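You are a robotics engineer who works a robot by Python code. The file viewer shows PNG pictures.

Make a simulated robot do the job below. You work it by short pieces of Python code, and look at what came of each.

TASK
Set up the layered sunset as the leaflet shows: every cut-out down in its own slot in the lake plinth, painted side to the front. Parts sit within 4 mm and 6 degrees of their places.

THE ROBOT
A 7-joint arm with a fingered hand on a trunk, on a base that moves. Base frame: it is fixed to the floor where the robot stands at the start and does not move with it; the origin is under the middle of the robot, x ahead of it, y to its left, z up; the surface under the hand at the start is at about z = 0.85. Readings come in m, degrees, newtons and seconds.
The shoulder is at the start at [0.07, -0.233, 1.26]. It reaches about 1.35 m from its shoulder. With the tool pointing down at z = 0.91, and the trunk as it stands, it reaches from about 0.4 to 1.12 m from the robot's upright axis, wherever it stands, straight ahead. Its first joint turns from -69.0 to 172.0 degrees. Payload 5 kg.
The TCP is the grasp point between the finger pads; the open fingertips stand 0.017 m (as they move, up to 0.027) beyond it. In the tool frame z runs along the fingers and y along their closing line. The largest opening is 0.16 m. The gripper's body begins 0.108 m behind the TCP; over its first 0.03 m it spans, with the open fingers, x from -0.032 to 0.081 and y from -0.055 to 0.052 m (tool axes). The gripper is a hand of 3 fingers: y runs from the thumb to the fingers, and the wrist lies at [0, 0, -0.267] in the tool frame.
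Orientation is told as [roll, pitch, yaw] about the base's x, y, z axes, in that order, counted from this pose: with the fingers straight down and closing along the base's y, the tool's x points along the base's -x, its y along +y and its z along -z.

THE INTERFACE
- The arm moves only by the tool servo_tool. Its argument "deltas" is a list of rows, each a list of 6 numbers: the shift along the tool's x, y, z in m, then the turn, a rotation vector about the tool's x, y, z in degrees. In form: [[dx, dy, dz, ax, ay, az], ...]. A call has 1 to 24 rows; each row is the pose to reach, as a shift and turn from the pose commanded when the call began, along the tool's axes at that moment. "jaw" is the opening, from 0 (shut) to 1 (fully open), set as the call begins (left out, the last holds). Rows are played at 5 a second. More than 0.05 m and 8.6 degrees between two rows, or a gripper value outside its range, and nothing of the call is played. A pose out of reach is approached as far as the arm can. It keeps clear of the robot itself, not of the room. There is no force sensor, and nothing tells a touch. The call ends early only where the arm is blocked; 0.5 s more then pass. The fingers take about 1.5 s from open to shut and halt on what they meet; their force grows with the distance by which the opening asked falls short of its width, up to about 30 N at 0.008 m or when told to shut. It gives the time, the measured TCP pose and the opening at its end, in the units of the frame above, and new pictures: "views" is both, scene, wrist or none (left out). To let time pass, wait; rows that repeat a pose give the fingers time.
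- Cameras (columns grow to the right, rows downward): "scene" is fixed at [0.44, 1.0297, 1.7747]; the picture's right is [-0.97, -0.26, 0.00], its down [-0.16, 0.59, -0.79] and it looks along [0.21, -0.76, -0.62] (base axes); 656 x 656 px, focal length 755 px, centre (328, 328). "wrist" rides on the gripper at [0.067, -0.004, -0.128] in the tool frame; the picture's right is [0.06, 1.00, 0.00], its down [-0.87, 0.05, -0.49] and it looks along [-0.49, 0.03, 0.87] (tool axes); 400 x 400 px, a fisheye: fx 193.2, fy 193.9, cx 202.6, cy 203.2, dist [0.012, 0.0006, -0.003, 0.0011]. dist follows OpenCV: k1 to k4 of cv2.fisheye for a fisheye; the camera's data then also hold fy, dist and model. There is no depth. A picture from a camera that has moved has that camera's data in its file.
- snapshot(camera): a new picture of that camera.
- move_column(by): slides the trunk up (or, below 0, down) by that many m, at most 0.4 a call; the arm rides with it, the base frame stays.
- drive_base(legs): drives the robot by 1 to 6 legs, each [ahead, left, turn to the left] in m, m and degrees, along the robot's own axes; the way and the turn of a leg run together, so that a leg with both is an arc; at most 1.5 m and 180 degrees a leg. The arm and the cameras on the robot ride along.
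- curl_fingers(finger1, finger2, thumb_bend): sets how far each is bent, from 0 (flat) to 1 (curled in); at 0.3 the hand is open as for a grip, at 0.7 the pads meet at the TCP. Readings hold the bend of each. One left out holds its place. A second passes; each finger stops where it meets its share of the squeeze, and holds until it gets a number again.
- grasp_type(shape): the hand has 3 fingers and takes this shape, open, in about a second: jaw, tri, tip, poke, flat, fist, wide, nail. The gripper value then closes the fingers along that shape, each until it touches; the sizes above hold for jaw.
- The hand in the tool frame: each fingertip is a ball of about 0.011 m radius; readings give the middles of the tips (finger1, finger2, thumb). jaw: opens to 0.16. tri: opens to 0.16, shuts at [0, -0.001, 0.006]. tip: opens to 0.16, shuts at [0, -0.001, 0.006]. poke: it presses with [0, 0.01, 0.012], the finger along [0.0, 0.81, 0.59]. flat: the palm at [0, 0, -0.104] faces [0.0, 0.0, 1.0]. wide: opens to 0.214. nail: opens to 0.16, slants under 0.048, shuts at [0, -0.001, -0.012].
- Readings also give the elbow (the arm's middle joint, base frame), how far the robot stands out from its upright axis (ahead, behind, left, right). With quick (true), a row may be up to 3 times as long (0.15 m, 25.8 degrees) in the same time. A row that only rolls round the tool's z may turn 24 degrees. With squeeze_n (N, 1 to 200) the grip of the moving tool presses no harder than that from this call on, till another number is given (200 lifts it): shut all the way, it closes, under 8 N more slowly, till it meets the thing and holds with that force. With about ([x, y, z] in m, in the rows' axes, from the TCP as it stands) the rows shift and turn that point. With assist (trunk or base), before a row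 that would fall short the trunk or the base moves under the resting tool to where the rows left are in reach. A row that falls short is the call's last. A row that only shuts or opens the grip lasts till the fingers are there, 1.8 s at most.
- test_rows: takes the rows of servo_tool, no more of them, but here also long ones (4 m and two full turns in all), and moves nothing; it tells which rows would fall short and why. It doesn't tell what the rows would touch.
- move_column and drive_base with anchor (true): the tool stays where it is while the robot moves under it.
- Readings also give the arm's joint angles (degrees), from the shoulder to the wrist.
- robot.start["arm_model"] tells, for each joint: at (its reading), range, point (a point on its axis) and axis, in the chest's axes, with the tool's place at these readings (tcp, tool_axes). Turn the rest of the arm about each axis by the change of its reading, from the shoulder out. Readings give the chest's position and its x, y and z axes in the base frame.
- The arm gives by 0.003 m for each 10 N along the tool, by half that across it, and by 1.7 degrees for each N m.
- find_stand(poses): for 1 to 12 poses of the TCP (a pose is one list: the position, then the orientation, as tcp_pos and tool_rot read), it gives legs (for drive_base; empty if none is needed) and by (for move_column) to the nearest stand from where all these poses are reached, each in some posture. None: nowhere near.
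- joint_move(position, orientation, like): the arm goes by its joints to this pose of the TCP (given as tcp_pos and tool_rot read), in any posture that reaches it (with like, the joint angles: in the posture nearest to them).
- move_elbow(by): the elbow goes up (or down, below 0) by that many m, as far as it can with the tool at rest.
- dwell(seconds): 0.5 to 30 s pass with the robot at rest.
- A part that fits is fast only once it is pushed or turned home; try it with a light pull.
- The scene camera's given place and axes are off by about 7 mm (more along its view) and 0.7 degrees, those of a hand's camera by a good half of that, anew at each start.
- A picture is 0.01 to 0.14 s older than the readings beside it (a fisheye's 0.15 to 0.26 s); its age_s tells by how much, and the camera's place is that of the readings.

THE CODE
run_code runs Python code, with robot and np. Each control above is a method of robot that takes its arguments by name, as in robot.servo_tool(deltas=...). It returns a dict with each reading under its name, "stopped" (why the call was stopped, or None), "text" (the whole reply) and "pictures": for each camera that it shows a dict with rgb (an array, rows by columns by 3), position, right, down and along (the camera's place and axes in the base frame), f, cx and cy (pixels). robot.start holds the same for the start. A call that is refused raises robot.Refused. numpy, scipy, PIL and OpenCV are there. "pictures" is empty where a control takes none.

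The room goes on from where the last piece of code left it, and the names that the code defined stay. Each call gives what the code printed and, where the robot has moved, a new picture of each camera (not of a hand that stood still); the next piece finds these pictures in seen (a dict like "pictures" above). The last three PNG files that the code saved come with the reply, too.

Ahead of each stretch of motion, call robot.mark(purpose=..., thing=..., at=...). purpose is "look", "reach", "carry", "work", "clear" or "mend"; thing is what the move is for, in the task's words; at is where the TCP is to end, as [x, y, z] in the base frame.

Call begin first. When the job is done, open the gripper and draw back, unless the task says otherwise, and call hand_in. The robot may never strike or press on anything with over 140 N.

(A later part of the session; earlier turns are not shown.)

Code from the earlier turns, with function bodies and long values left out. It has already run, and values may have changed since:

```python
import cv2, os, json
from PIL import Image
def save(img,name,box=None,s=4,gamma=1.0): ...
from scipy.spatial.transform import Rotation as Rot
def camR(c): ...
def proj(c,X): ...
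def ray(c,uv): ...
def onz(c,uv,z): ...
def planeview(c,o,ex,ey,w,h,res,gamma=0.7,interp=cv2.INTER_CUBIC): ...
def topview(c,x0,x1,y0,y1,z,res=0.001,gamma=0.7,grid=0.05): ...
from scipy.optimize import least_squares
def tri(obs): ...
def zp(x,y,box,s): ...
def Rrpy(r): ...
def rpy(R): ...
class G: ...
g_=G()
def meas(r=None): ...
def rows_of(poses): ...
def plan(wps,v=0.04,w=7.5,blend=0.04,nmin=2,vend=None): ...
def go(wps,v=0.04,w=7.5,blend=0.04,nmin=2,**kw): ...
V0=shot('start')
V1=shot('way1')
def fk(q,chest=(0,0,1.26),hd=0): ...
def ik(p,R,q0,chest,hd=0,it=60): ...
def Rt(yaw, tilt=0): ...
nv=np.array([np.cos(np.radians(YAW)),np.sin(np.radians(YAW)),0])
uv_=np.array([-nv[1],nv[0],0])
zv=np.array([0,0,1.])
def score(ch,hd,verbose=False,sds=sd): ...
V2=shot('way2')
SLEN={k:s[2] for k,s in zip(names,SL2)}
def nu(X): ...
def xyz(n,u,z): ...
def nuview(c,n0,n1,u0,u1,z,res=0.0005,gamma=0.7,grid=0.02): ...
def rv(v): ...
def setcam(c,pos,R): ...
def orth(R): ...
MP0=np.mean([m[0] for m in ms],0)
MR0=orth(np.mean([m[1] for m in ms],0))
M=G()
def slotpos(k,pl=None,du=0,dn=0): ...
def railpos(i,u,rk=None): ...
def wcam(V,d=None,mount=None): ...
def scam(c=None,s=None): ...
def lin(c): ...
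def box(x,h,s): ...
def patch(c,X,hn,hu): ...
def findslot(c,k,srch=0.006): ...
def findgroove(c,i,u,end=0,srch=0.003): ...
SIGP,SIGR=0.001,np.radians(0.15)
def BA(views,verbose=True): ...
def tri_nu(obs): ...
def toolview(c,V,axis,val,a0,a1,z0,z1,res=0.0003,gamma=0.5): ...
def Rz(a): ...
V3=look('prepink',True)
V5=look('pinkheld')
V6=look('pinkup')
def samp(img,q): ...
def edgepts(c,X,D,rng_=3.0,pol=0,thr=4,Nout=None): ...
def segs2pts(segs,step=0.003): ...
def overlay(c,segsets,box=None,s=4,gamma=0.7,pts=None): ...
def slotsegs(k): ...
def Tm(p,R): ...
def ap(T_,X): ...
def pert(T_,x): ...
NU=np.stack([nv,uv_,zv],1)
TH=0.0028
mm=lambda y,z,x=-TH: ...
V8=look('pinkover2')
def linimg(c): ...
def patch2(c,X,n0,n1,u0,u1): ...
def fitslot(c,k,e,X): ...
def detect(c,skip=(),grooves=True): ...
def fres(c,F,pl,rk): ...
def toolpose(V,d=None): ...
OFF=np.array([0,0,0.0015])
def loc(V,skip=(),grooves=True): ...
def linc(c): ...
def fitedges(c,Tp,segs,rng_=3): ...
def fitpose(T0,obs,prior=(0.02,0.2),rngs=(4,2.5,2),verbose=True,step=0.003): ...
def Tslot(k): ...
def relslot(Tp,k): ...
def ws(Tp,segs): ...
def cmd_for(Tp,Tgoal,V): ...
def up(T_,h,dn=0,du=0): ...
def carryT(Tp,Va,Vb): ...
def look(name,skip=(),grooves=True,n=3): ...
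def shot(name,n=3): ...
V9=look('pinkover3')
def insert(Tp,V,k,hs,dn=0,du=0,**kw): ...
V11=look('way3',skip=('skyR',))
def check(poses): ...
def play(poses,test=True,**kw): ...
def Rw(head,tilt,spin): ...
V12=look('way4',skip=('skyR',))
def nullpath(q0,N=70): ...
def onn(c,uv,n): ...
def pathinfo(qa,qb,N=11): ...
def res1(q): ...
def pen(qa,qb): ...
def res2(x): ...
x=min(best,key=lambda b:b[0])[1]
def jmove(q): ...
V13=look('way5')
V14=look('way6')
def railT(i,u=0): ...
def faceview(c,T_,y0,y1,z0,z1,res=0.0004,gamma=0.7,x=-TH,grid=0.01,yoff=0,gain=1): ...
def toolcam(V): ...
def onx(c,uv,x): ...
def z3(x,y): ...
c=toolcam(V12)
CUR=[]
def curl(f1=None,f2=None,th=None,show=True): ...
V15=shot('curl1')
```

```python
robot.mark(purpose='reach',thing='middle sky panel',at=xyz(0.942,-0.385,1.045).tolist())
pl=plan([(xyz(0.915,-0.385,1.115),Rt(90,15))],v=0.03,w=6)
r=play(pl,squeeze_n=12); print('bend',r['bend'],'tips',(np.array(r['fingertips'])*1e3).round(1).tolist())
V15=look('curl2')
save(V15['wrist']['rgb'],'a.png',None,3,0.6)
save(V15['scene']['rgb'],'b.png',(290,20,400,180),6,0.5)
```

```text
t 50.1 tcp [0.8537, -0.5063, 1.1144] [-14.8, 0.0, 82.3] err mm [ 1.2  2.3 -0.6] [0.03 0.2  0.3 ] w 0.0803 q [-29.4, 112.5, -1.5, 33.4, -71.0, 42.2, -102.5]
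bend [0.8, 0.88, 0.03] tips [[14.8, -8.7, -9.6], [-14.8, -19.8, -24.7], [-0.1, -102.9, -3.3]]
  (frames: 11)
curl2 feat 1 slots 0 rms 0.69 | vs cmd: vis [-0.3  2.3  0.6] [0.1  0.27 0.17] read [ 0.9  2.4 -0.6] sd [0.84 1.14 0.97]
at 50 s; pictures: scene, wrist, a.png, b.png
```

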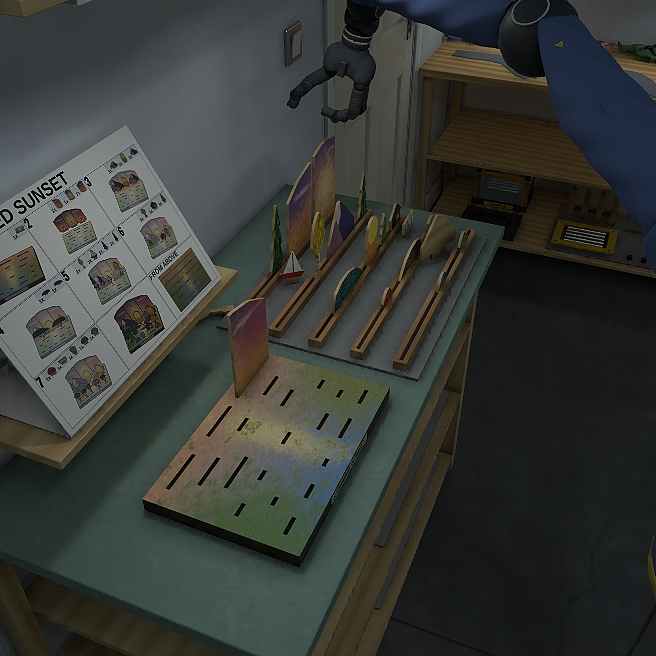

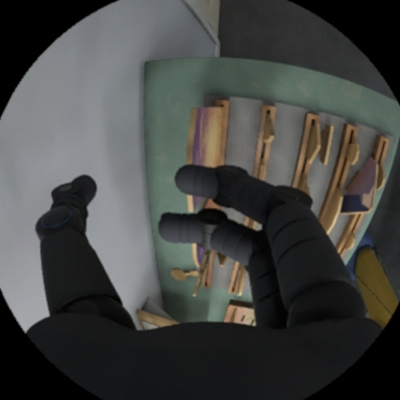

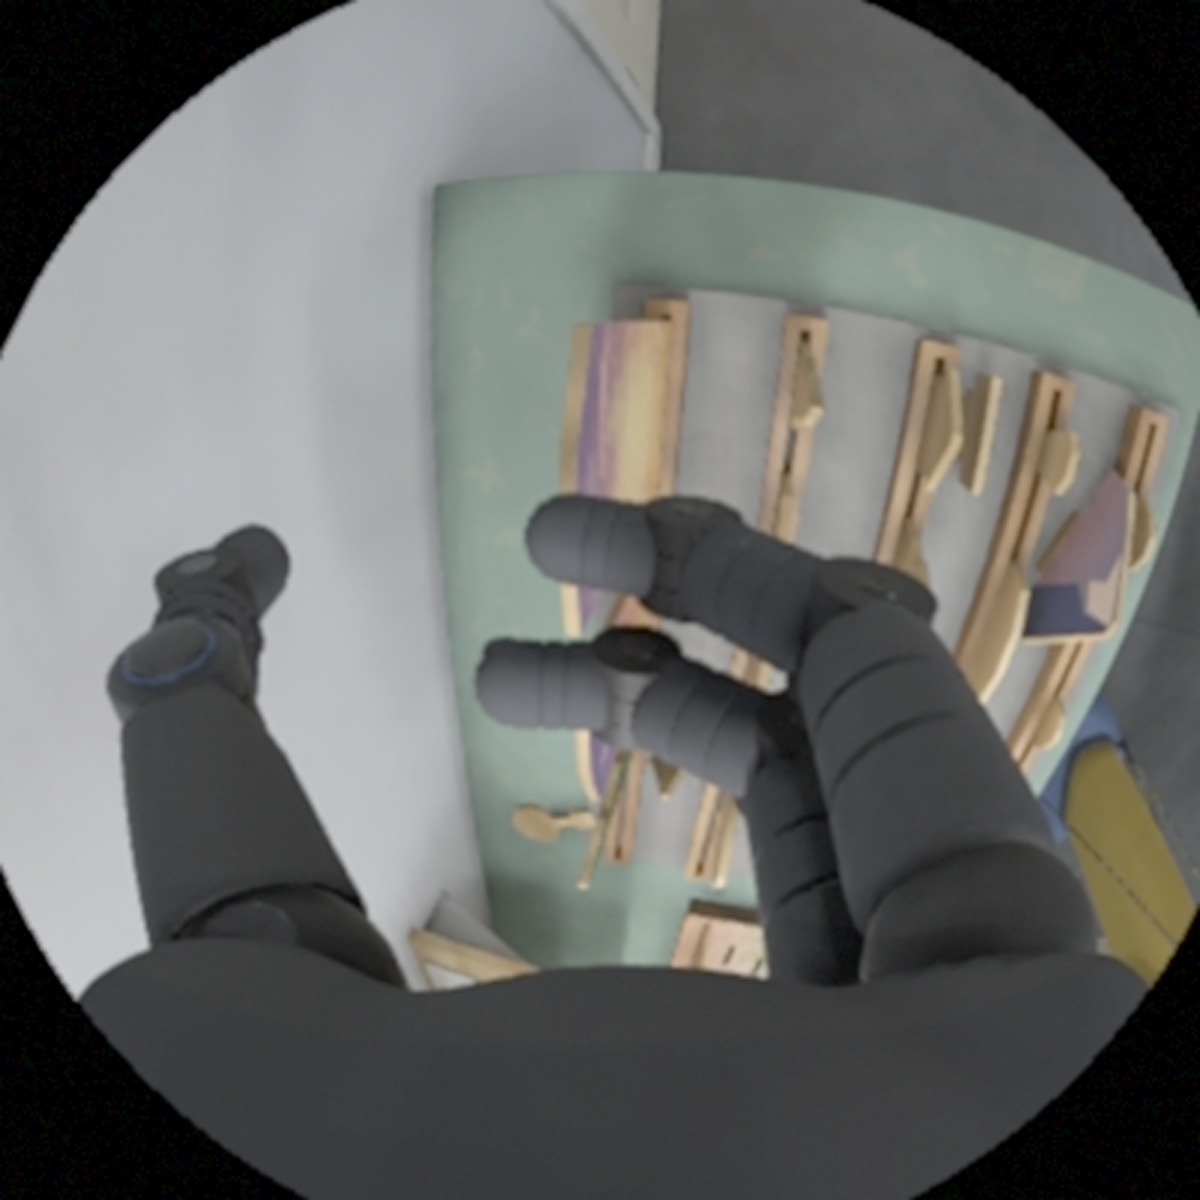

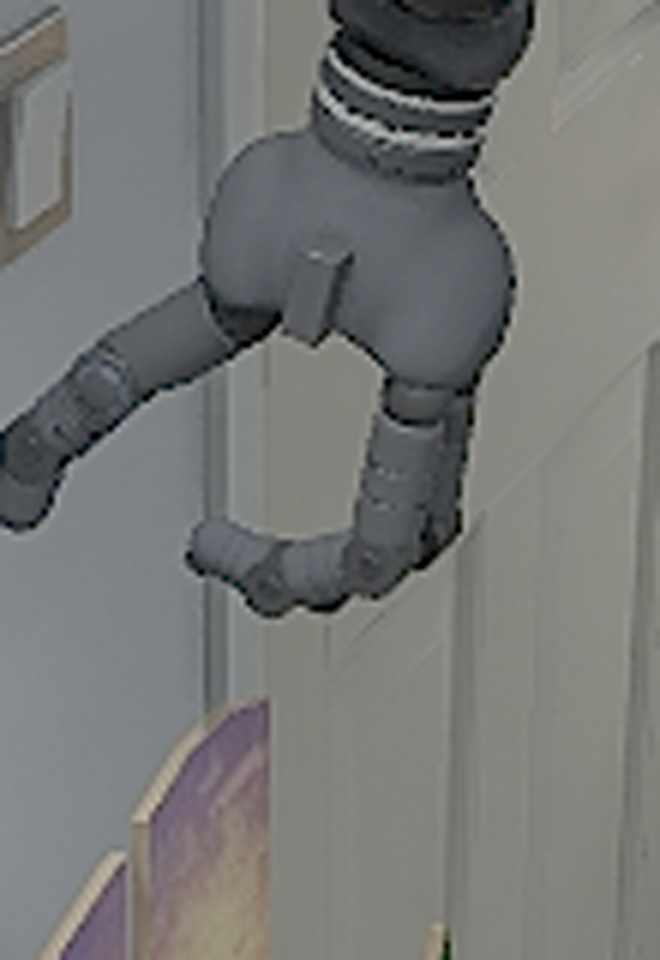

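```python
curl(0.62,0.62,0.61)
if abs(g_.last['bend'][2]-0.61)>0.015:
    r=robot.dwell(seconds=0.5); g_.last=r; print(r['bend'],r['fingertips'])
V16=look('curl3')
save(V16['wrist']['rgb'],'a.png',(30,130,370,330),4,0.5)
save(V16['scene']['rgb'],'b.png',(290,20,400,180),6,0.5)
```

```text
bend [0.62, 0.68, 0.61] tips [[15.2, 26.2, 5.6], [-14.9, 17.5, 0.5], [-0.3, -62.4, 13.0]] w 0.075 None
  (frames: 12)
curl3 feat 1 slots 0 rms 0.63 | vs cmd: vis [1.2 1.3 0.7] [0.1  0.1  0.11] read [2.2 0.9 0.6] sd [0.81 1.06 0.95]
at 52 s; pictures: scene, wrist, a.png, b.png
```

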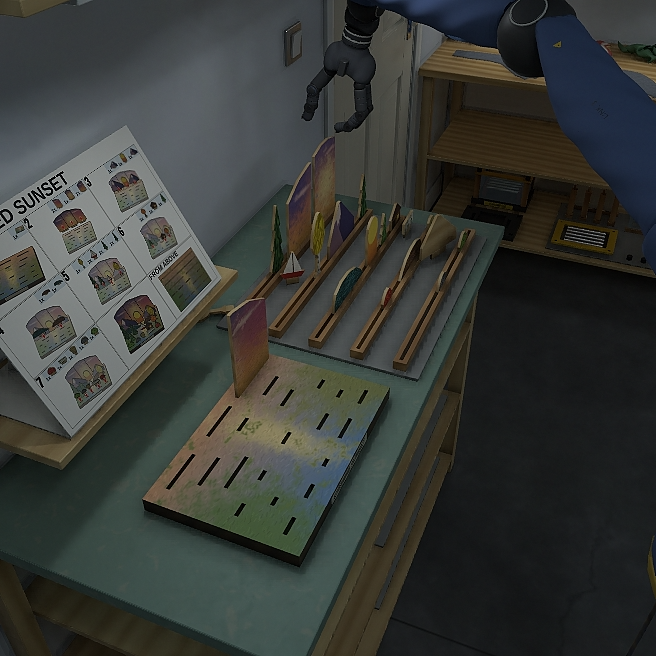

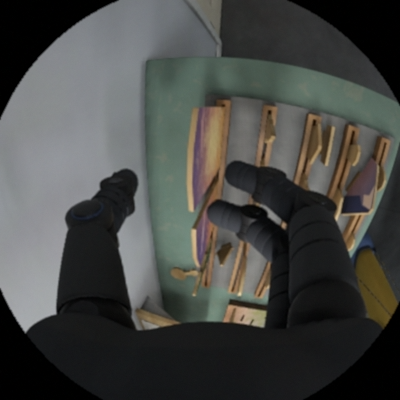

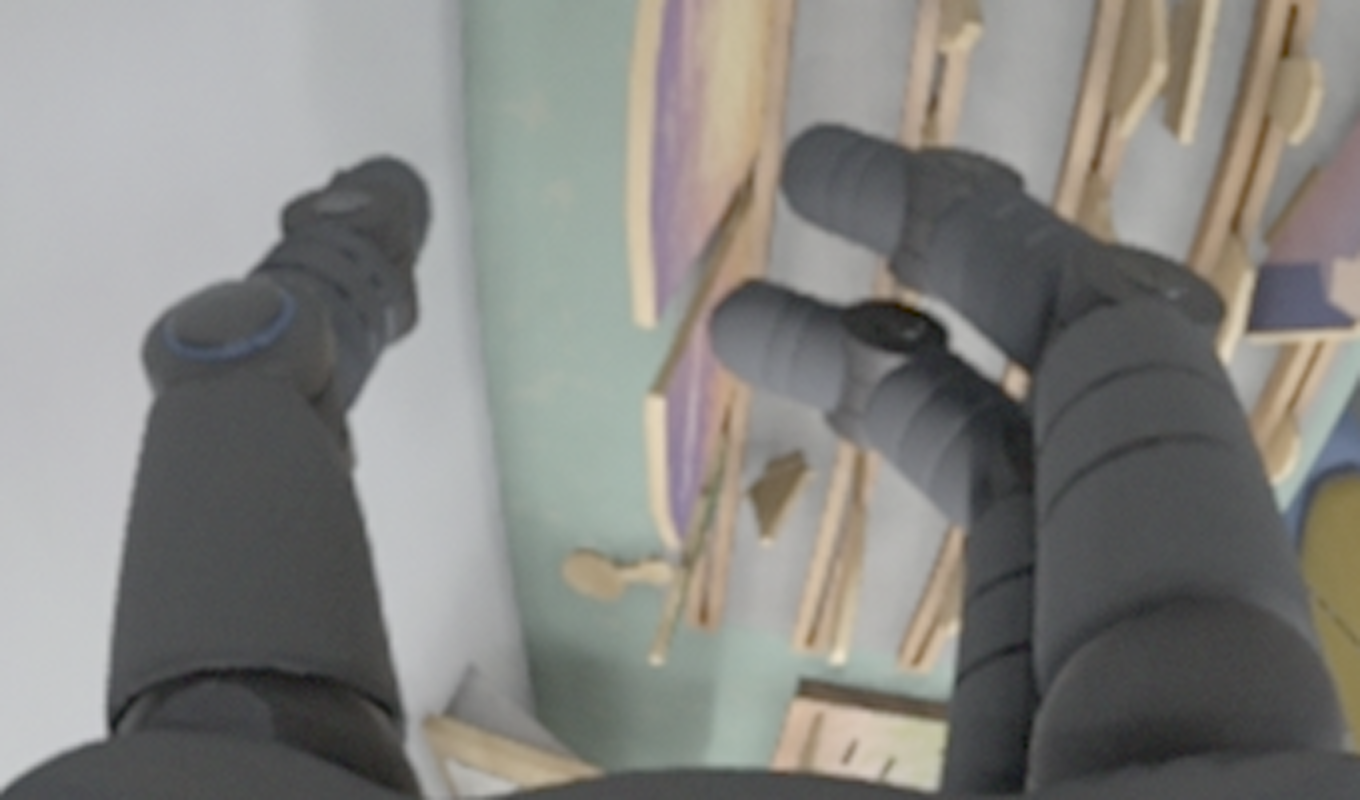

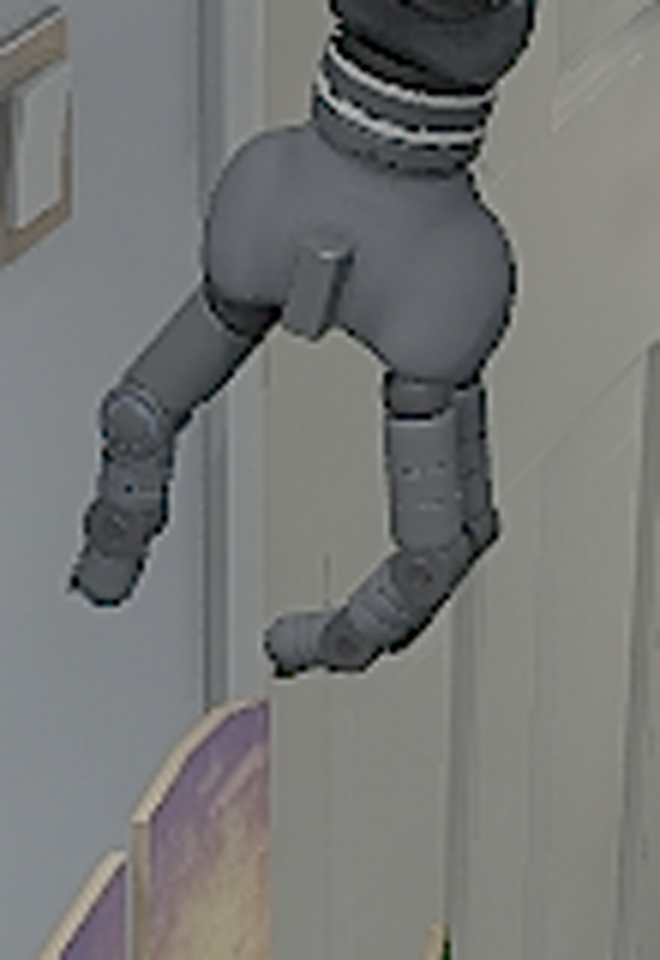

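```python
TILT=27.0
CT=np.array([0,-0.0167,0.0007])
def Rg(tilt=None,yaw=0): return rv(zv*yaw)@Rt(90,TILT if tilt is None else tilt)
def grasp_pose(Pc,R,C=None): return np.array(Pc)-R@(CT if C is None else C),R
Pc=railpos(4,-0.3855)+0.163*zv
Rk=Rg(None,M.rack[2])
r=go([grasp_pose(Pc+xyz(0.004,0,0.045),Rk)],v=0.02,w=4); print('bend',r['bend'],'tips',(np.array(r['fingertips'])*1e3).round(1).tolist())
V17=look('preM')
save(V17['wrist']['rgb'],'a.png',None,3,0.6)
Image.fromarray(toolview(scam(V17['scene']),V17,0,0.0,-0.1,0.1,-0.17,0.06,0.0003)).save('b.png')
```

```text
t 53.8 tcp [0.8672, -0.5078, 1.0782] [-26.4, -0.1, 82.5] err mm [0.1 1.7 0.9] [ 0.18  0.58 -0.1 ] w 0.0477 q [5.7, 98.8, -2.9, 45.9, -72.2, 12.1, -105.3]
bend [0.62, 0.62, 0.61] tips [[15.2, 26.2, 5.6], [-15.2, 26.1, 5.2], [0.2, -33.5, 7.5]]
  (frames: 12)
preM feat 0 slots 0 rms 0.00 | vs cmd: vis [0.1 0.6 0.8] [ 0.09  0.55 -0.21] read [-0.1  1.7  0.9] sd [1. 1. 1.]
at 54 s; pictures: scene, wrist, a.png, b.png
```

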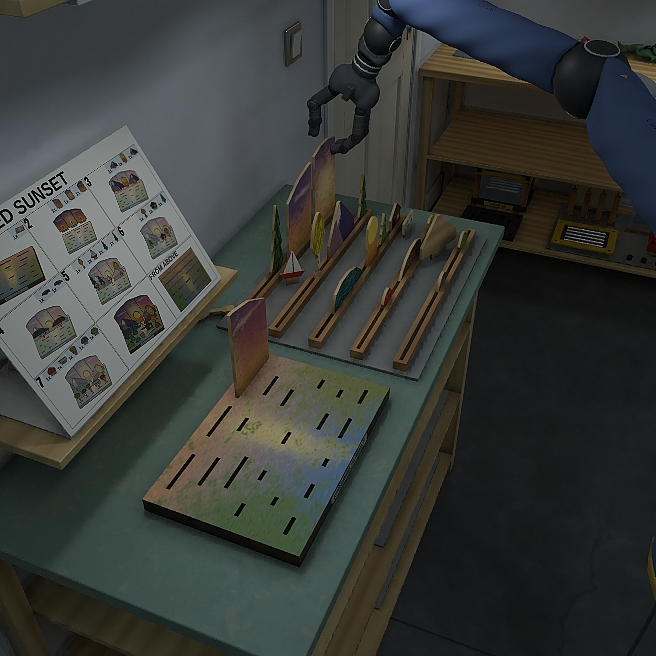

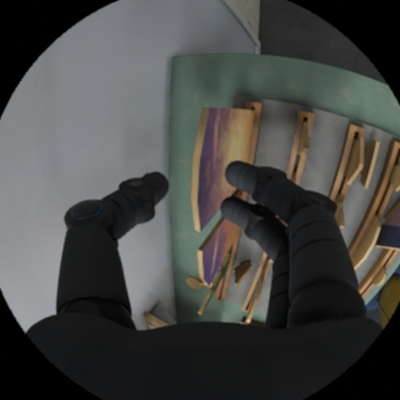

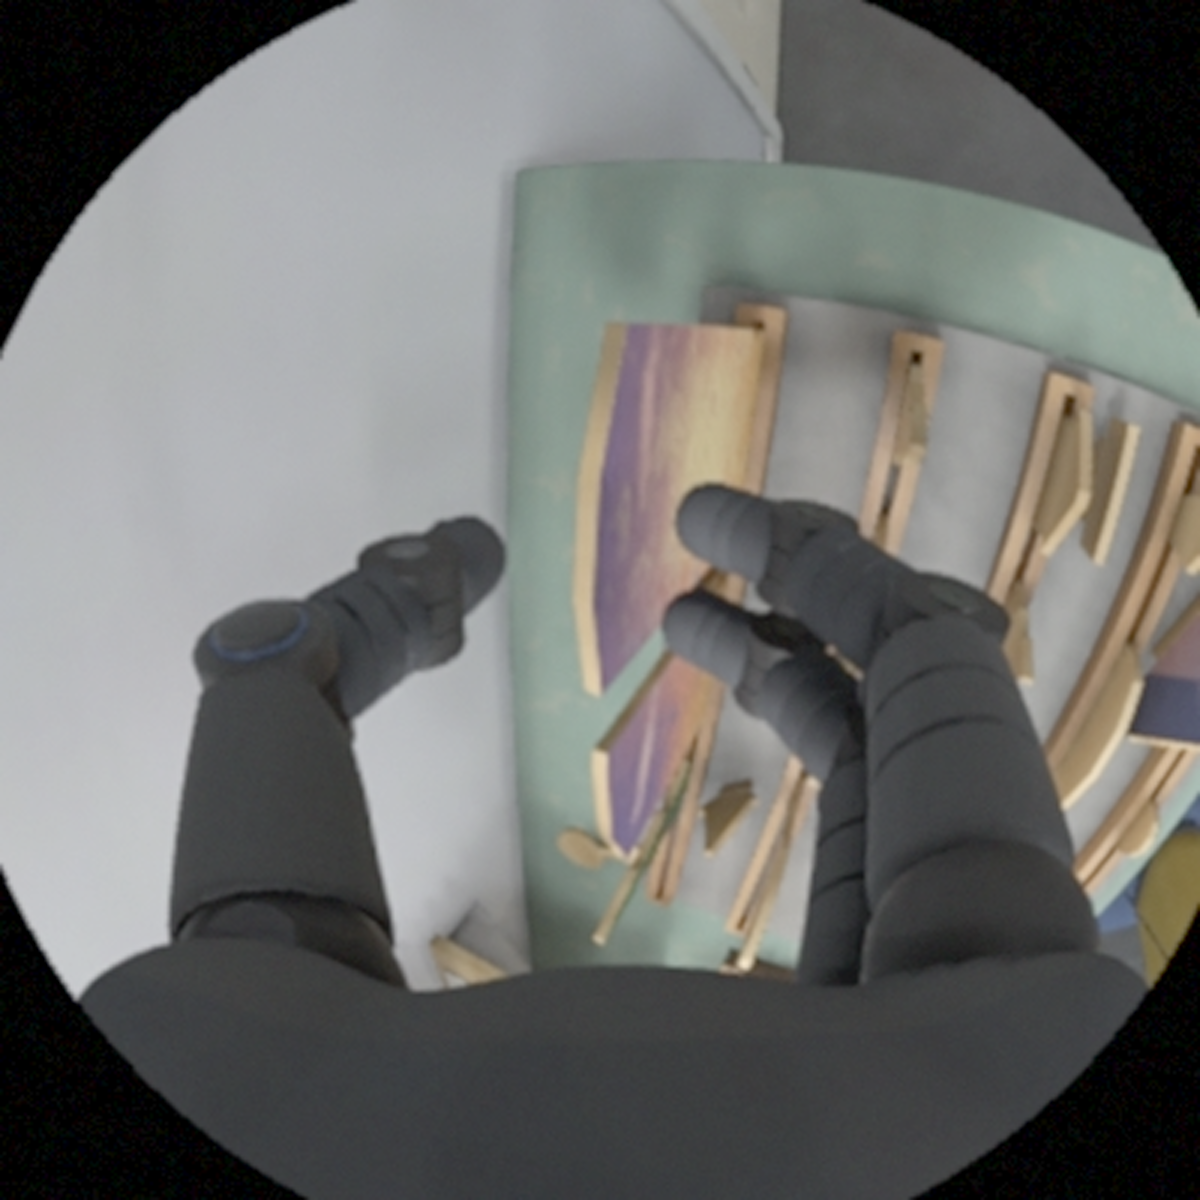

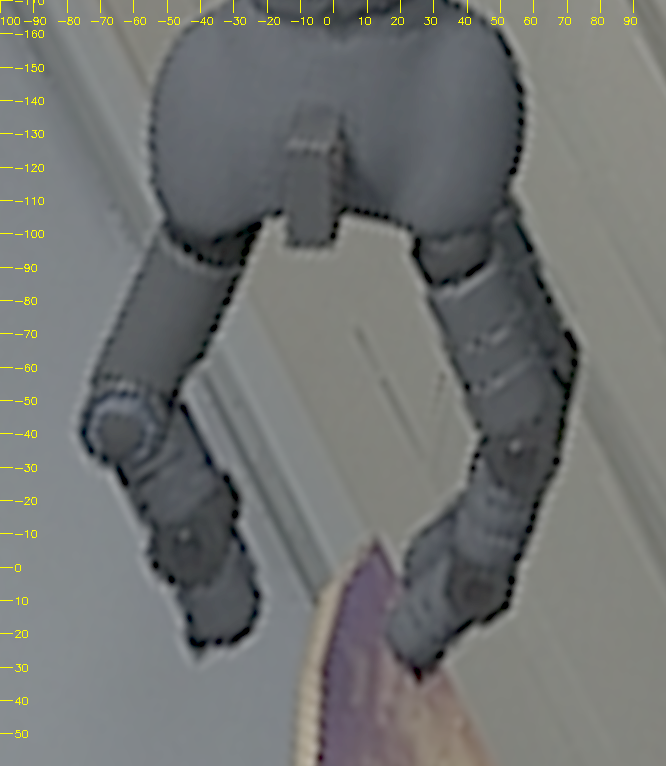

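```python
RW=0.012; RE=0.009
def railsegs(i):
    a,b=M.rack[4]+RE,M.rack[5]-RE; A=railT(i,0)
    P_=lambda x,u:railpos(i,u)+x*A[:3,0]
    return [(P_(RW,a),P_(RW,b)),(P_(-RW,a),P_(-RW,b)),(P_(-RW,a),P_(RW,a)),(P_(-RW,b),P_(RW,b))]
def seg_poly(pts,x=-TH,closed=False,trim=1.5):
    pts=np.array(pts,float); out=[]
    for a,b in zip(pts,np.roll(pts,-1,0)) if closed else zip(pts[:-1],pts[1:]):
        d=(b-a)/np.linalg.norm(b-a)*min(trim,np.linalg.norm(b-a)/4); out.append((mm(*(a+d),x),mm(*(b-d),x)))
    return out
def tabsegs(k,x=-TH):
    h=round(SLEN[k]*1e3/4)*2
    return seg_poly([(h,0),(h,-14),(h-2,-16.3),(-h+2,-16.3),(-h,-14),(-h,0)],x,trim=0)
OUT={}
OUT['skyM']=[(59.5,0),(59.5,177),(20,188),(-20,188),(-59.5,177),(-59.5,0)]
OUT['skyL']=[(59.5,0),(59.5,131),(8,160),(-59.5,175),(-59.5,0)]
TM_=railT(4,-0.3855)
Image.fromarray(overlay(wcam(V17),[ws(TM_,seg_poly(OUT['skyM'])+seg_poly(OUT['skyM'][1:-1],TH)),sum([railsegs(i) for i in range(5)],[])],(160,80,400,330),5,0.6)).save('a.png')
Image.fromarray(np.hstack([faceview(wcam(V17),TM_,-0.08,0.08,-0.02,0.2,0.0003,0.6),faceview(wcam(V12),TM_,-0.08,0.08,-0.02,0.2,0.0003,0.6)])).save('b.png')
```

```text
at 54 s; pictures: a.png, b.png
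```

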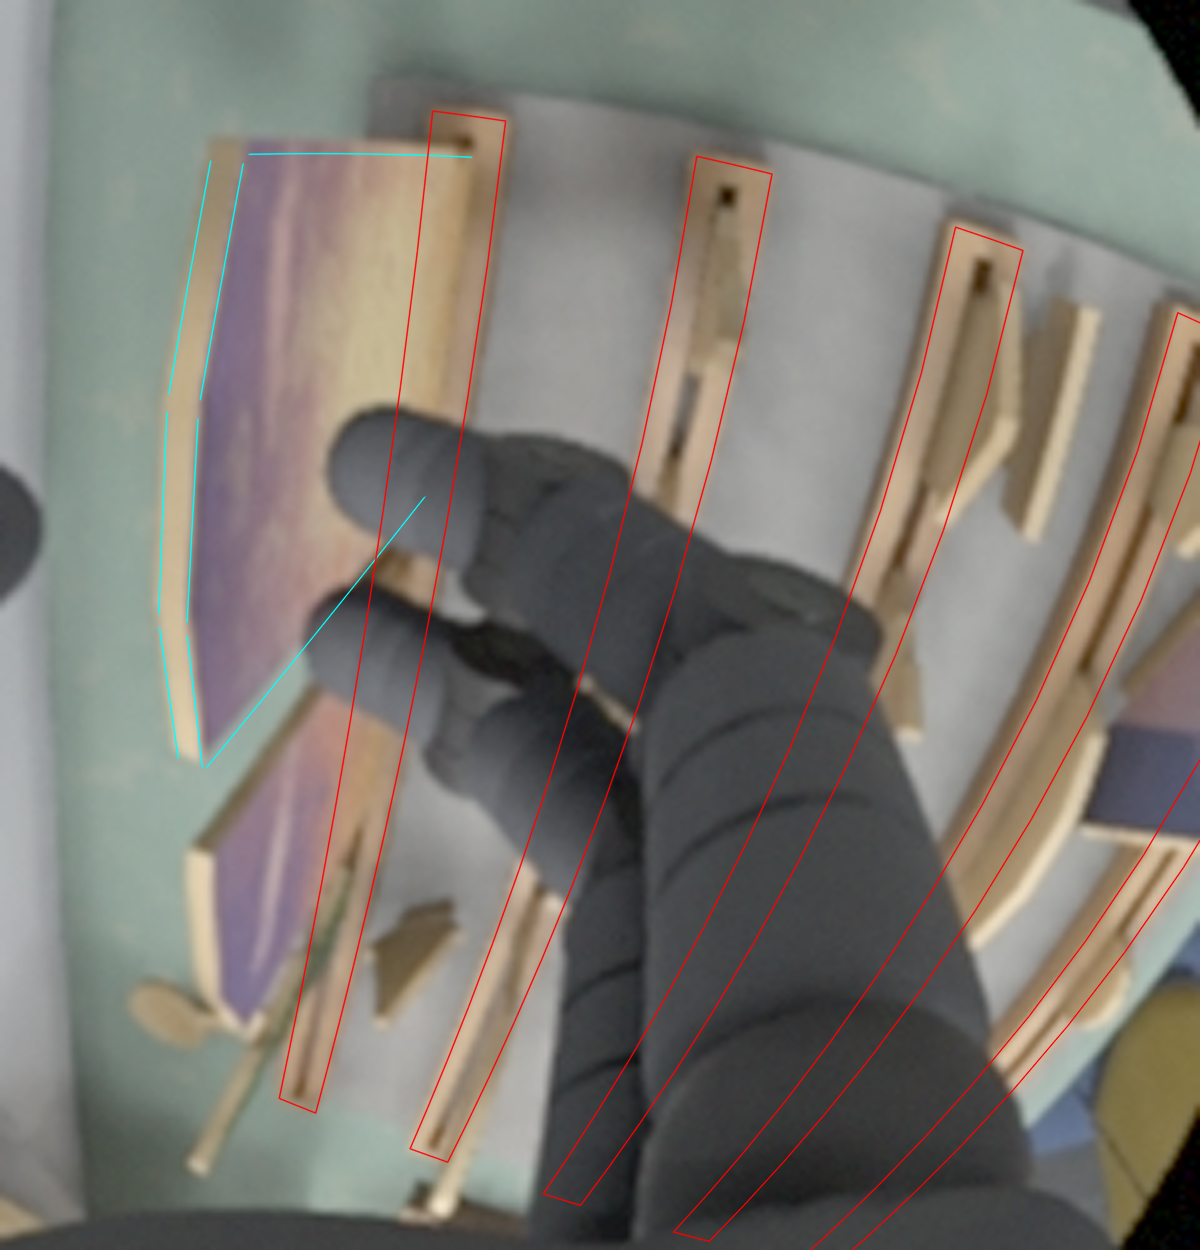

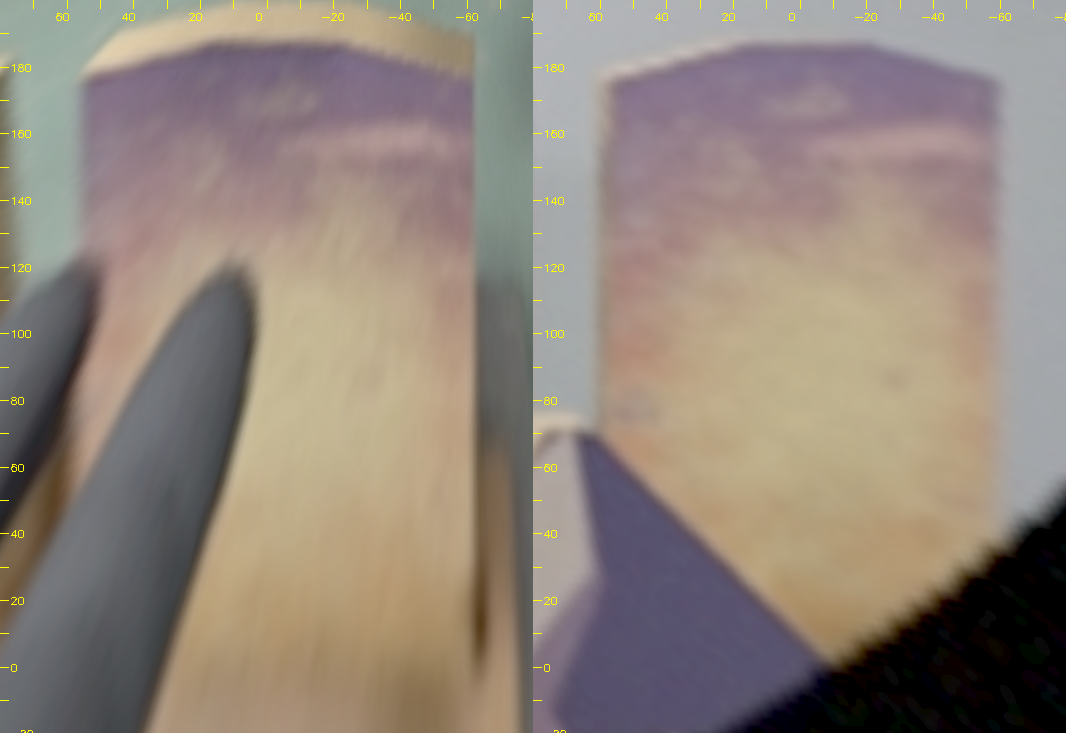

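```python
M.rack=np.r_[M.rack[:6],0.0123,0.0092]
def rpos(k,rk):
    # k=(i,u,side) along the rail, or (i,'L'/'R',offset) at an end
    i,u,s=k; n_=rv(zv*rk[2])@nv
    if u=='L': return railpos(i,rk[4]+rk[7],rk)+s*n_
    if u=='R': return railpos(i,rk[5]-rk[7],rk)+s*n_
    return railpos(i,u,rk)+s*rk[6]*n_
def railfeat(c,rng_=2.5):
    K=[(i,u,s) for i in range(5) for u in np.arange(0.05,-0.45,-0.02) for s in(1,-1)]+[(i,e,s) for i in range(5) for e in'LR' for s in(-0.005,0.005)]
    X=np.array([rpos(k,M.rack) for k in K]); end=np.array([isinstance(k[1],str) for k in K])
    D=np.where(end[:,None],nv,uv_); Nin=np.array([(-uv_ if k[1]=='L' else uv_) if e else -k[2]*nv for k,e in zip(K,end)])
    cc=dict(c); L=linimg(c); cc['rgb']=np.repeat(L[...,:1],3,2)
    q,n,ok=edgepts(cc,X,D,rng_,pol=1,thr=0.5,Nout=Nin)
    sc=np.linalg.norm(proj(c,X+0.009*Nin)-proj(c,X),axis=1); ok&=sc>4.5
    I1=samp(c['rgb'],q+2*n); I2=samp(c['rgb'],proj(c,X+0.0065*Nin)); O=samp(c['rgb'],q-2.2*n)
    israil=lambda I:(I[:,0]/(I[:,2]+1)>1.33)&(I[:,0]/(I[:,2]+1)<1.85)&(I[:,0]/(I[:,1]+1)>1.17)&(I[:,0]/(I[:,1]+1)<1.42)&(I[:,0]>70)
    ok&=israil(I1)&israil(I2)&(O[:,0]<I1[:,0]*0.92)&(O[:,0]>I1[:,0]*0.42)&(abs(I1[:,0]/(I2[:,0]+1)-1)<0.12)
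    return [('q' if e else 'r',k,qq) for k,e,qq,o in zip(K,end,q,ok) if o]
_detect=detect
def detect(c,skip=(),grooves=True):
    F=_detect(c,skip,False)
    return F+railfeat(c) if grooves else F
def fX(F,pl,rk):
    return np.array([slotpos(k[0],pl,k[1]*SLEN[k[0]]/2) if t=='s' else rpos(k,rk) for t,k,q in F])
def fres(c,F,pl,rk):
    if not F: return np.zeros(0)
    t=np.array([f[0] for f in F]); Q=np.array([f[2] for f in F]); X=np.zeros((len(F),3))
    r=t=='r'
    if r.any():
        A=np.array([f[1] for f in F if f[0]=='r']); X[r]=np.outer(rk[0]+A[:,0]*rk[1]-rk[2]*(A[:,1]+0.2)+A[:,2]*rk[6],nv)+np.outer(A[:,1]+rk[2]*(A[:,0]-2)*rk[1],uv_)+rk[3]*zv
    if (~r).any(): X[~r]=fX([f for f in F if f[0]!='r'],pl,rk)
    p=proj(c,X); d=p-Q; tg=proj(c,X+1e-3*np.where((t=='q')[:,None],nv,uv_))-p; tg/=np.linalg.norm(tg,axis=1)[:,None]
    cr=d[:,0]*tg[:,1]-d[:,1]*tg[:,0]; al=(d*tg).sum(1); en=np.array([f[0]=='s' and f[1][1]!=0 for f in F])
    return np.r_[cr/np.where(t=='s',0.12,np.where(r,0.5,0.35)),(al/np.where(en,0.3,0.15))[t=='s']]
def loc(V,skip=(),grooves=True):
    V['skip']=skip
    for it in range(3):
        V['F']=detect(wcam(V),skip,grooves)
        s=least_squares(lambda d:np.r_[d[:3]/SIGP,d[3:]/SIGR,fres(wcam(V,d),V['F'],M.pl,M.rack)],V.get('d',np.zeros(6)),loss='soft_l1',f_scale=1.0,x_scale=1e-3); ch=np.abs(s.x-V.get('d',0)).max(); V['d']=s.x
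        if ch<3e-4: break
    V['cov']=np.linalg.pinv(s.jac.T@s.jac)
def BA(views,verbose=True):
    from scipy.sparse import lil_matrix
    NG=25
    def un(x): return x[:6],x[6:12],x[12:17],x[17:25],x[25:].reshape(-1,6)
    def f0(x):
        mo,sc,pl,rk,D=un(x); return np.r_[mo[:3]/0.003,mo[3:]/0.006,sc[:3]/0.007,sc[3:]/0.01,pl[4]/0.01,fres(scam(None,sc),M.SF,pl,rk)]
    def fv(x,V,d):
        mo,sc,pl,rk,D=un(x); w=V.get('w',1); return np.r_[d[:3]/SIGP*w,d[3:]/SIGR*w,fres(wcam(V,d,mo),V['F'],pl,rk)]
    def f(x): return np.concatenate([f0(x)]+[fv(x,V,d) for V,d in zip(views,un(x)[4])])
    def jac(x):
        r=f(x); J=np.zeros((len(r),len(x))); h=1e-6
        for j in range(NG): y=x.copy(); y[j]+=h; J[:,j]=(f(y)-r)/h
        o=len(f0(x))
        for i,(V,d) in enumerate(zip(views,un(x)[4])):
            r0=fv(x,V,d)
            for j in range(6): e=d.copy(); e[j]+=h; J[o:o+len(r0),NG+6*i+j]=(fv(x,V,e)-r0)/h
            o+=len(r0)
        return J
    x0=np.r_[M.mount,M.scene,M.pl,M.rack,np.concatenate([V.get('d',np.zeros(6)) for V in views])]
    s=least_squares(f,x0,jac,loss='soft_l1',f_scale=1.0,x_scale=1e-3,max_nfev=15)
    M.mount,M.scene,M.pl,M.rack,D=un(s.x)
    for V,d in zip(views,D): V['d']=d
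    sd_=np.sqrt(np.diag(np.linalg.pinv(s.jac.T@s.jac)))
    fm=lambda d:str((d[:3]*1e3).round(2))+str(np.degrees(d[3:]).round(2))
    if verbose:
        print('mount',fm(M.mount),'+-',fm(sd_[:6]));print('scene',fm(M.scene),len(M.SF));print('pl',(M.pl*1e3).round(2).tolist());print('rack',(M.rack*1e3).round(2).tolist(),'med',np.median(abs(s.fun)).round(2))
        for V in views[-14:]: print(V['name'],len(V['F']),fm(V['d']),np.median(abs(fres(wcam(V),V['F'],M.pl,M.rack))).round(2))
GOOD=[V0,V1,V2,V3,V5,V6,V8,V9,V11,V12,V13,V14,V16,V17]
for it in range(2):
    M.SF=detect(scam())
    for V in GOOD: loc(V,V.get('skip',()))
    BA(GOOD,it==1)
TM_=railT(4,-0.3855)
Image.fromarray(overlay(wcam(V17),[ws(TM_,seg_poly(OUT['skyM'])+seg_poly(OUT['skyM'][1:-1],TH))],(160,80,400,330),5,0.6,pts=[f[2] for f in V17['F']])).save('a.png')
```

```text
mount [-1.13  1.19 -0.51][-0.29 -0.31 -0.17] +- [0.76 1.12 0.69][0.09 0.1  0.09]
scene [ 3.01 -7.25  4.14][ 0.14 -0.05  0.34] 30
pl [9.29, -1.63, 5.49, 877.24, -2.55]
rack [599.41, 85.1, 11.54, 876.14, 8275.34, -8673.29, 12.66, -8214.36] med 0.26
start 20 [-0.4  -0.29  0.23][ 0.01  0.02 -0.11] 0.24
way1 64 [-1.01 -0.69  0.45][-0.16  0.   -0.11] 0.22
way2 66 [0.22 1.27 1.5 ][-0.04 -0.06 -0.08] 0.27
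prepink 31 [ 0.53  0.62 -0.76][-0.01 -0.01  0.02] 0.21
pinkheld 17 [ 0.19  0.18 -0.73][-0.06  0.05  0.07] 0.29
pinkup 33 [-0.2  -0.4   0.88][0.02 0.   0.01] 0.33
pinkover2 13 [-0.6  -0.98  0.06][0.12 0.21 0.06] 0.55
pinkover3 11 [ 0.34 -0.69 -1.78][-0.09 -0.02  0.05] 0.31
way3 11 [ 0.31 -0.07  0.21][-0.15 -0.06  0.05] 0.46
way4 1 [0.04 0.32 0.26][ 0.05 -0.02  0.01] 0.24
way5 7 [-0.28  0.04 -0.13][0.   0.03 0.  ] 0.24
way6 2 [-0.03 -0.23 -0.05][-0.02  0.    0.01] 0.14
curl3 19 [-0.17  0.45 -0.23][ 0.04  0.03 -0.05] 0.4
preM 16 [-0.09  0.01  0.23][-0.    0.03  0.04] 0.29
at 54 s; pictures: a.png
```

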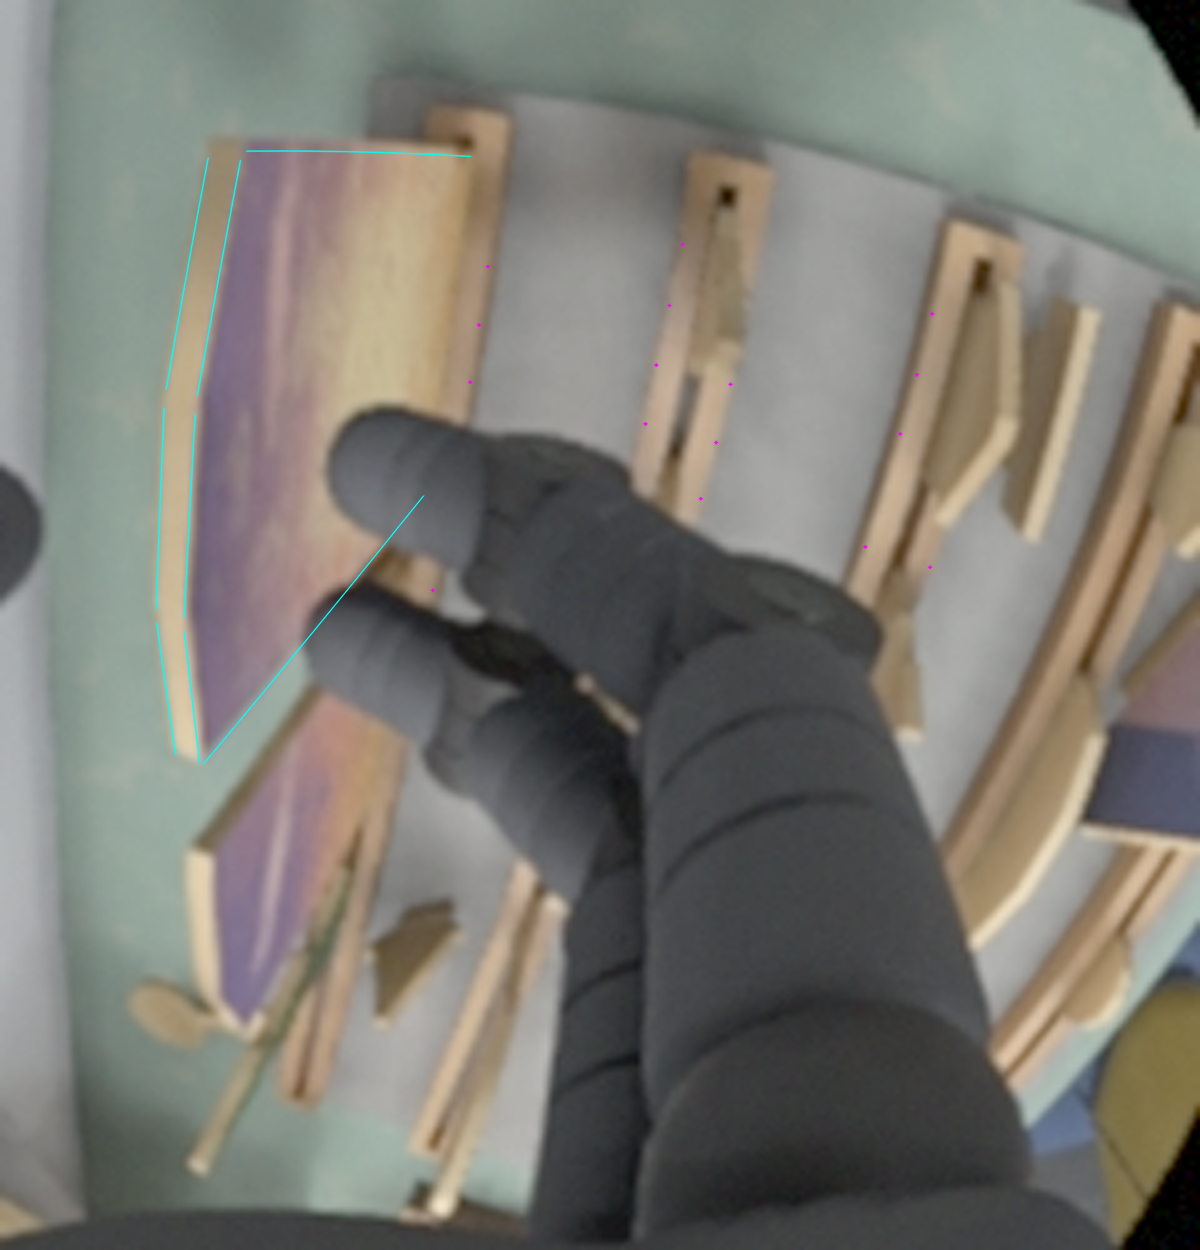

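```python
M.rack[4]=M.rack[4]+M.rack[7]-0.0092; M.rack[5]=M.rack[5]-M.rack[7]+0.0092; M.rack[7]=0.0092
def rpos(k,rk):
    i,u,s=k; n_=nv+rk[2]*uv_
    if u=='L': return railpos(i,rk[4]+0.0092,rk)+s*n_
    if u=='R': return railpos(i,rk[5]-0.0092,rk)+s*n_
    return railpos(i,u,rk)+s*rk[6]*n_
def railfeat(c,rng_=2.5):
    K=[(i,u,s) for i in range(5) for u in np.arange(0.05,-0.45,-0.02) for s in(1,-1)]+[(i,e,s) for i in range(5) for e in'LR' for s in(-0.007,0,0.007)]
    X=np.array([rpos(k,M.rack) for k in K]); end=np.array([isinstance(k[1],str) for k in K])
    D=np.where(end[:,None],nv,uv_); Nin=np.array([(-uv_ if k[1]=='L' else uv_) if e else -k[2]*nv for k,e in zip(K,end)])
    cc=dict(c); L=linimg(c); cc['rgb']=np.repeat(L[...,:1],3,2)
    q,n,ok=edgepts(cc,X,D,rng_,pol=1,thr=0.4,Nout=Nin)
    sc=np.linalg.norm(proj(c,X+0.009*Nin)-proj(c,X),axis=1); ok&=sc>4.0
    I1=samp(c['rgb'],q+1.8*n); I2=samp(c['rgb'],proj(c,X+0.005*Nin)); O=samp(c['rgb'],q-2.2*n)
    israil=lambda I:(I[:,0]/(I[:,2]+1)>1.33)&(I[:,0]/(I[:,2]+1)<2.0)&(I[:,0]/(I[:,1]+1)>1.16)&(I[:,0]/(I[:,1]+1)<1.45)&(I[:,0]>55)
    ok&=israil(I1)&israil(I2)&(O[:,0]<I1[:,0]*0.93)&(O[:,0]>I1[:,0]*0.36)&(abs(I1[:,0]/(I2[:,0]+1)-1)<0.15)
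    return [('q' if e else 'r',k,qq) for k,e,qq,o in zip(K,end,q,ok) if o]
for it in range(2):
    M.SF=detect(scam())
    for V in GOOD: loc(V,V.get('skip',()))
    BA(GOOD,it==1); M.rack[7]=0.0092
print([(V['name'],sum(f[0]=='q' for f in V['F'])) for V in GOOD])
TM_=railT(4,-0.3865)
sM=seg_poly(OUT['skyM'])
Tf,E=fitpose(TM_,[(wcam(V17),sM[1:]+seg_poly(OUT['skyM'][1:-1],TH)+[(mm(59.5,140),mm(59.5,175))],0.3)],prior=[0.0003,0.004,0.0003,0.003,0.03,0.003],rngs=(3,2,2))
def rel(Tp,T0):
    D=np.linalg.inv(T0)@Tp; return (D[:3,3]*1e3).round(2),Rot.from_matrix(D[:3,:3]).as_rotvec(degrees=True).round(2)
print(rel(Tf,TM_))
Image.fromarray(overlay(wcam(V17),[ws(Tf,sM+seg_poly(OUT['skyM'][1:-1],TH))],(160,80,400,330),5,0.6,pts=[f[2] for f in V17['F']])).save('a.png')
```

```text
code42:65: RuntimeWarning: invalid value encountered in sqrt
  sd_=np.sqrt(np.diag(np.linalg.pinv(s.jac.T@s.jac)))
mount [-1.66  0.92 -0.13][-0.31 -0.3  -0.15] +- [0.63 0.92 0.66][0.07 0.09 0.08]
scene [ 3.71 -6.52  3.77][ 0.09 -0.03  0.35] 91
pl [9.8, -1.65, 5.67, 877.33, -1.85]
rack [599.99, 85.01, 11.42, 876.02, 51.73, -449.55, 12.71, 1461.72] med 0.26
start 60 [-0.28 -0.12  0.47][ 0.01  0.01 -0.09] 0.24
way1 108 [-0.97 -0.72  0.61][-0.13 -0.01 -0.09] 0.25
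way2 114 [0.25 1.52 1.92][-0.06 -0.09 -0.05] 0.26
prepink 59 [ 0.5   0.67 -0.31][ 0.01 -0.06  0.01] 0.21
pinkheld 36 [ 0.2   0.2  -0.31][-0.11  0.06  0.02] 0.29
pinkup 62 [-0.3  -0.51  1.23][ 0.07 -0.03 -0.02] 0.27
pinkover2 19 [-0.61 -0.89 -0.09][0.1  0.33 0.01] 0.61
pinkover3 27 [ 0.58 -0.51 -2.14][-0.04  0.02  0.14] 0.44
way3 25 [ 0.28 -0.05  0.13][-0.12  0.01  0.06] 0.34
way4 5 [0.05 0.35 0.29][ 0.05 -0.03  0.03] 0.09
way5 18 [-0.54 -0.56 -0.16][-0.05  0.04 -0.01] 0.21
way6 15 [ 0.19 -0.31 -0.07][-0.04 -0.02 -0.01] 0.12
curl3 39 [-0.2   0.39 -0.28][ 0.04  0.03 -0.  ] 0.29
preM 39 [-0.19  0.46 -0.32][0.   0.01 0.05] 0.24
[('start', 7), ('way1', 9), ('way2', 9), ('prepink', 8), ('pinkheld', 6), ('pinkup', 6), ('pinkover2', 5), ('pinkover3', 3), ('way3', 8), ('way4', 5), ('way5', 7), ('way6', 6), ('curl3', 14), ('preM', 7)]
fit n [140] med 0.29 sd [0.3  0.13 0.22] [0.06 0.11 0.07]
(array([-0.04,  0.62, -0.08]), array([ 0.33, -0.19, -0.03]))
at 54 s; pictures: a.png
```

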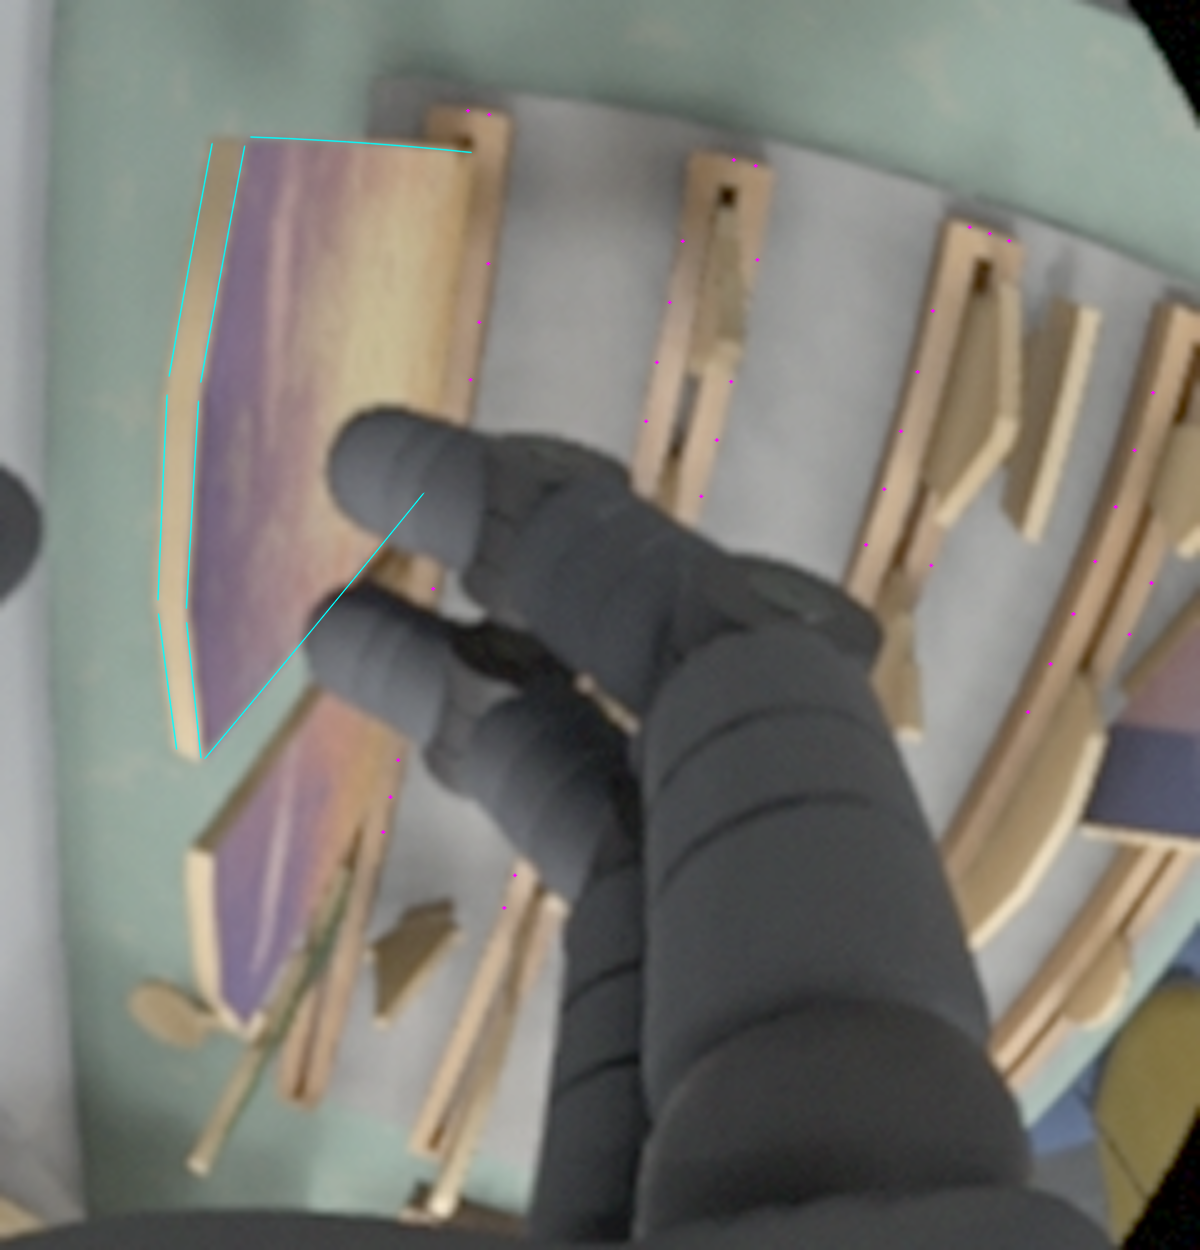

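```python
OUT['skyM']=[(59,0),(59,177),(20,188),(-20,188),(-59,177),(-59,0)]
TILT=24.0; CT=np.array([0,-0.014,0.0012])
TM_=railT(4,-0.3855)
Pc=ap(TM_,[0,0,0.160]); Rk=Rg(None,M.rack[2])
go([grasp_pose(Pc-OFF*0.5,Rk)],v=0.015,w=3)
V18=look('atM')
curl(0.9,0.9,0.635)
V19=look('heldM')
sM=seg_poly(OUT['skyM'])+seg_poly(OUT['skyM'][1:-1],TH)
Image.fromarray(overlay(wcam(V19),[ws(TM_,sM)],(60,40,340,330),4,0.5)).save('a.png')
Image.fromarray(toolview(scam(V19['scene']),V19,0,0.0,-0.1,0.1,-0.17,0.06,0.0003)).save('b.png')
```

```text
t 55.1 tcp [0.865, -0.5092, 1.0282] [-23.7, 0.1, 82.7] err mm [-1.4  0.1 -2.5] [-0.06  0.31  0.05] w 0.0433 q [-3.4, 98.8, -1.6, 45.3, -69.0, 16.1, -103.6]
  (frames: 12)
atM feat 49 slots 0 rms 0.71 | vs cmd: vis [ 0.6  1.3 -0.7] [-0.23  0.26 -0.12] read [-1.4 -0.1 -2.5] sd [0.46 0.49 0.62]
bend [0.75, 0.75, 0.63] tips [[14.8, 0.2, -4.2], [-15.4, 1.3, -4.9], [-0.4, -25.3, 5.0]] w 0.0168 None
  (frames: 12)
heldM feat 46 slots 0 rms 1.13 | vs cmd: vis [-0.3  0.7 -0.8] [-0.15  0.27 -0.01] read [-1.  -0.3 -0.8] sd [0.42 0.49 0.62]
at 56 s; pictures: scene, wrist, a.png, b.png
```

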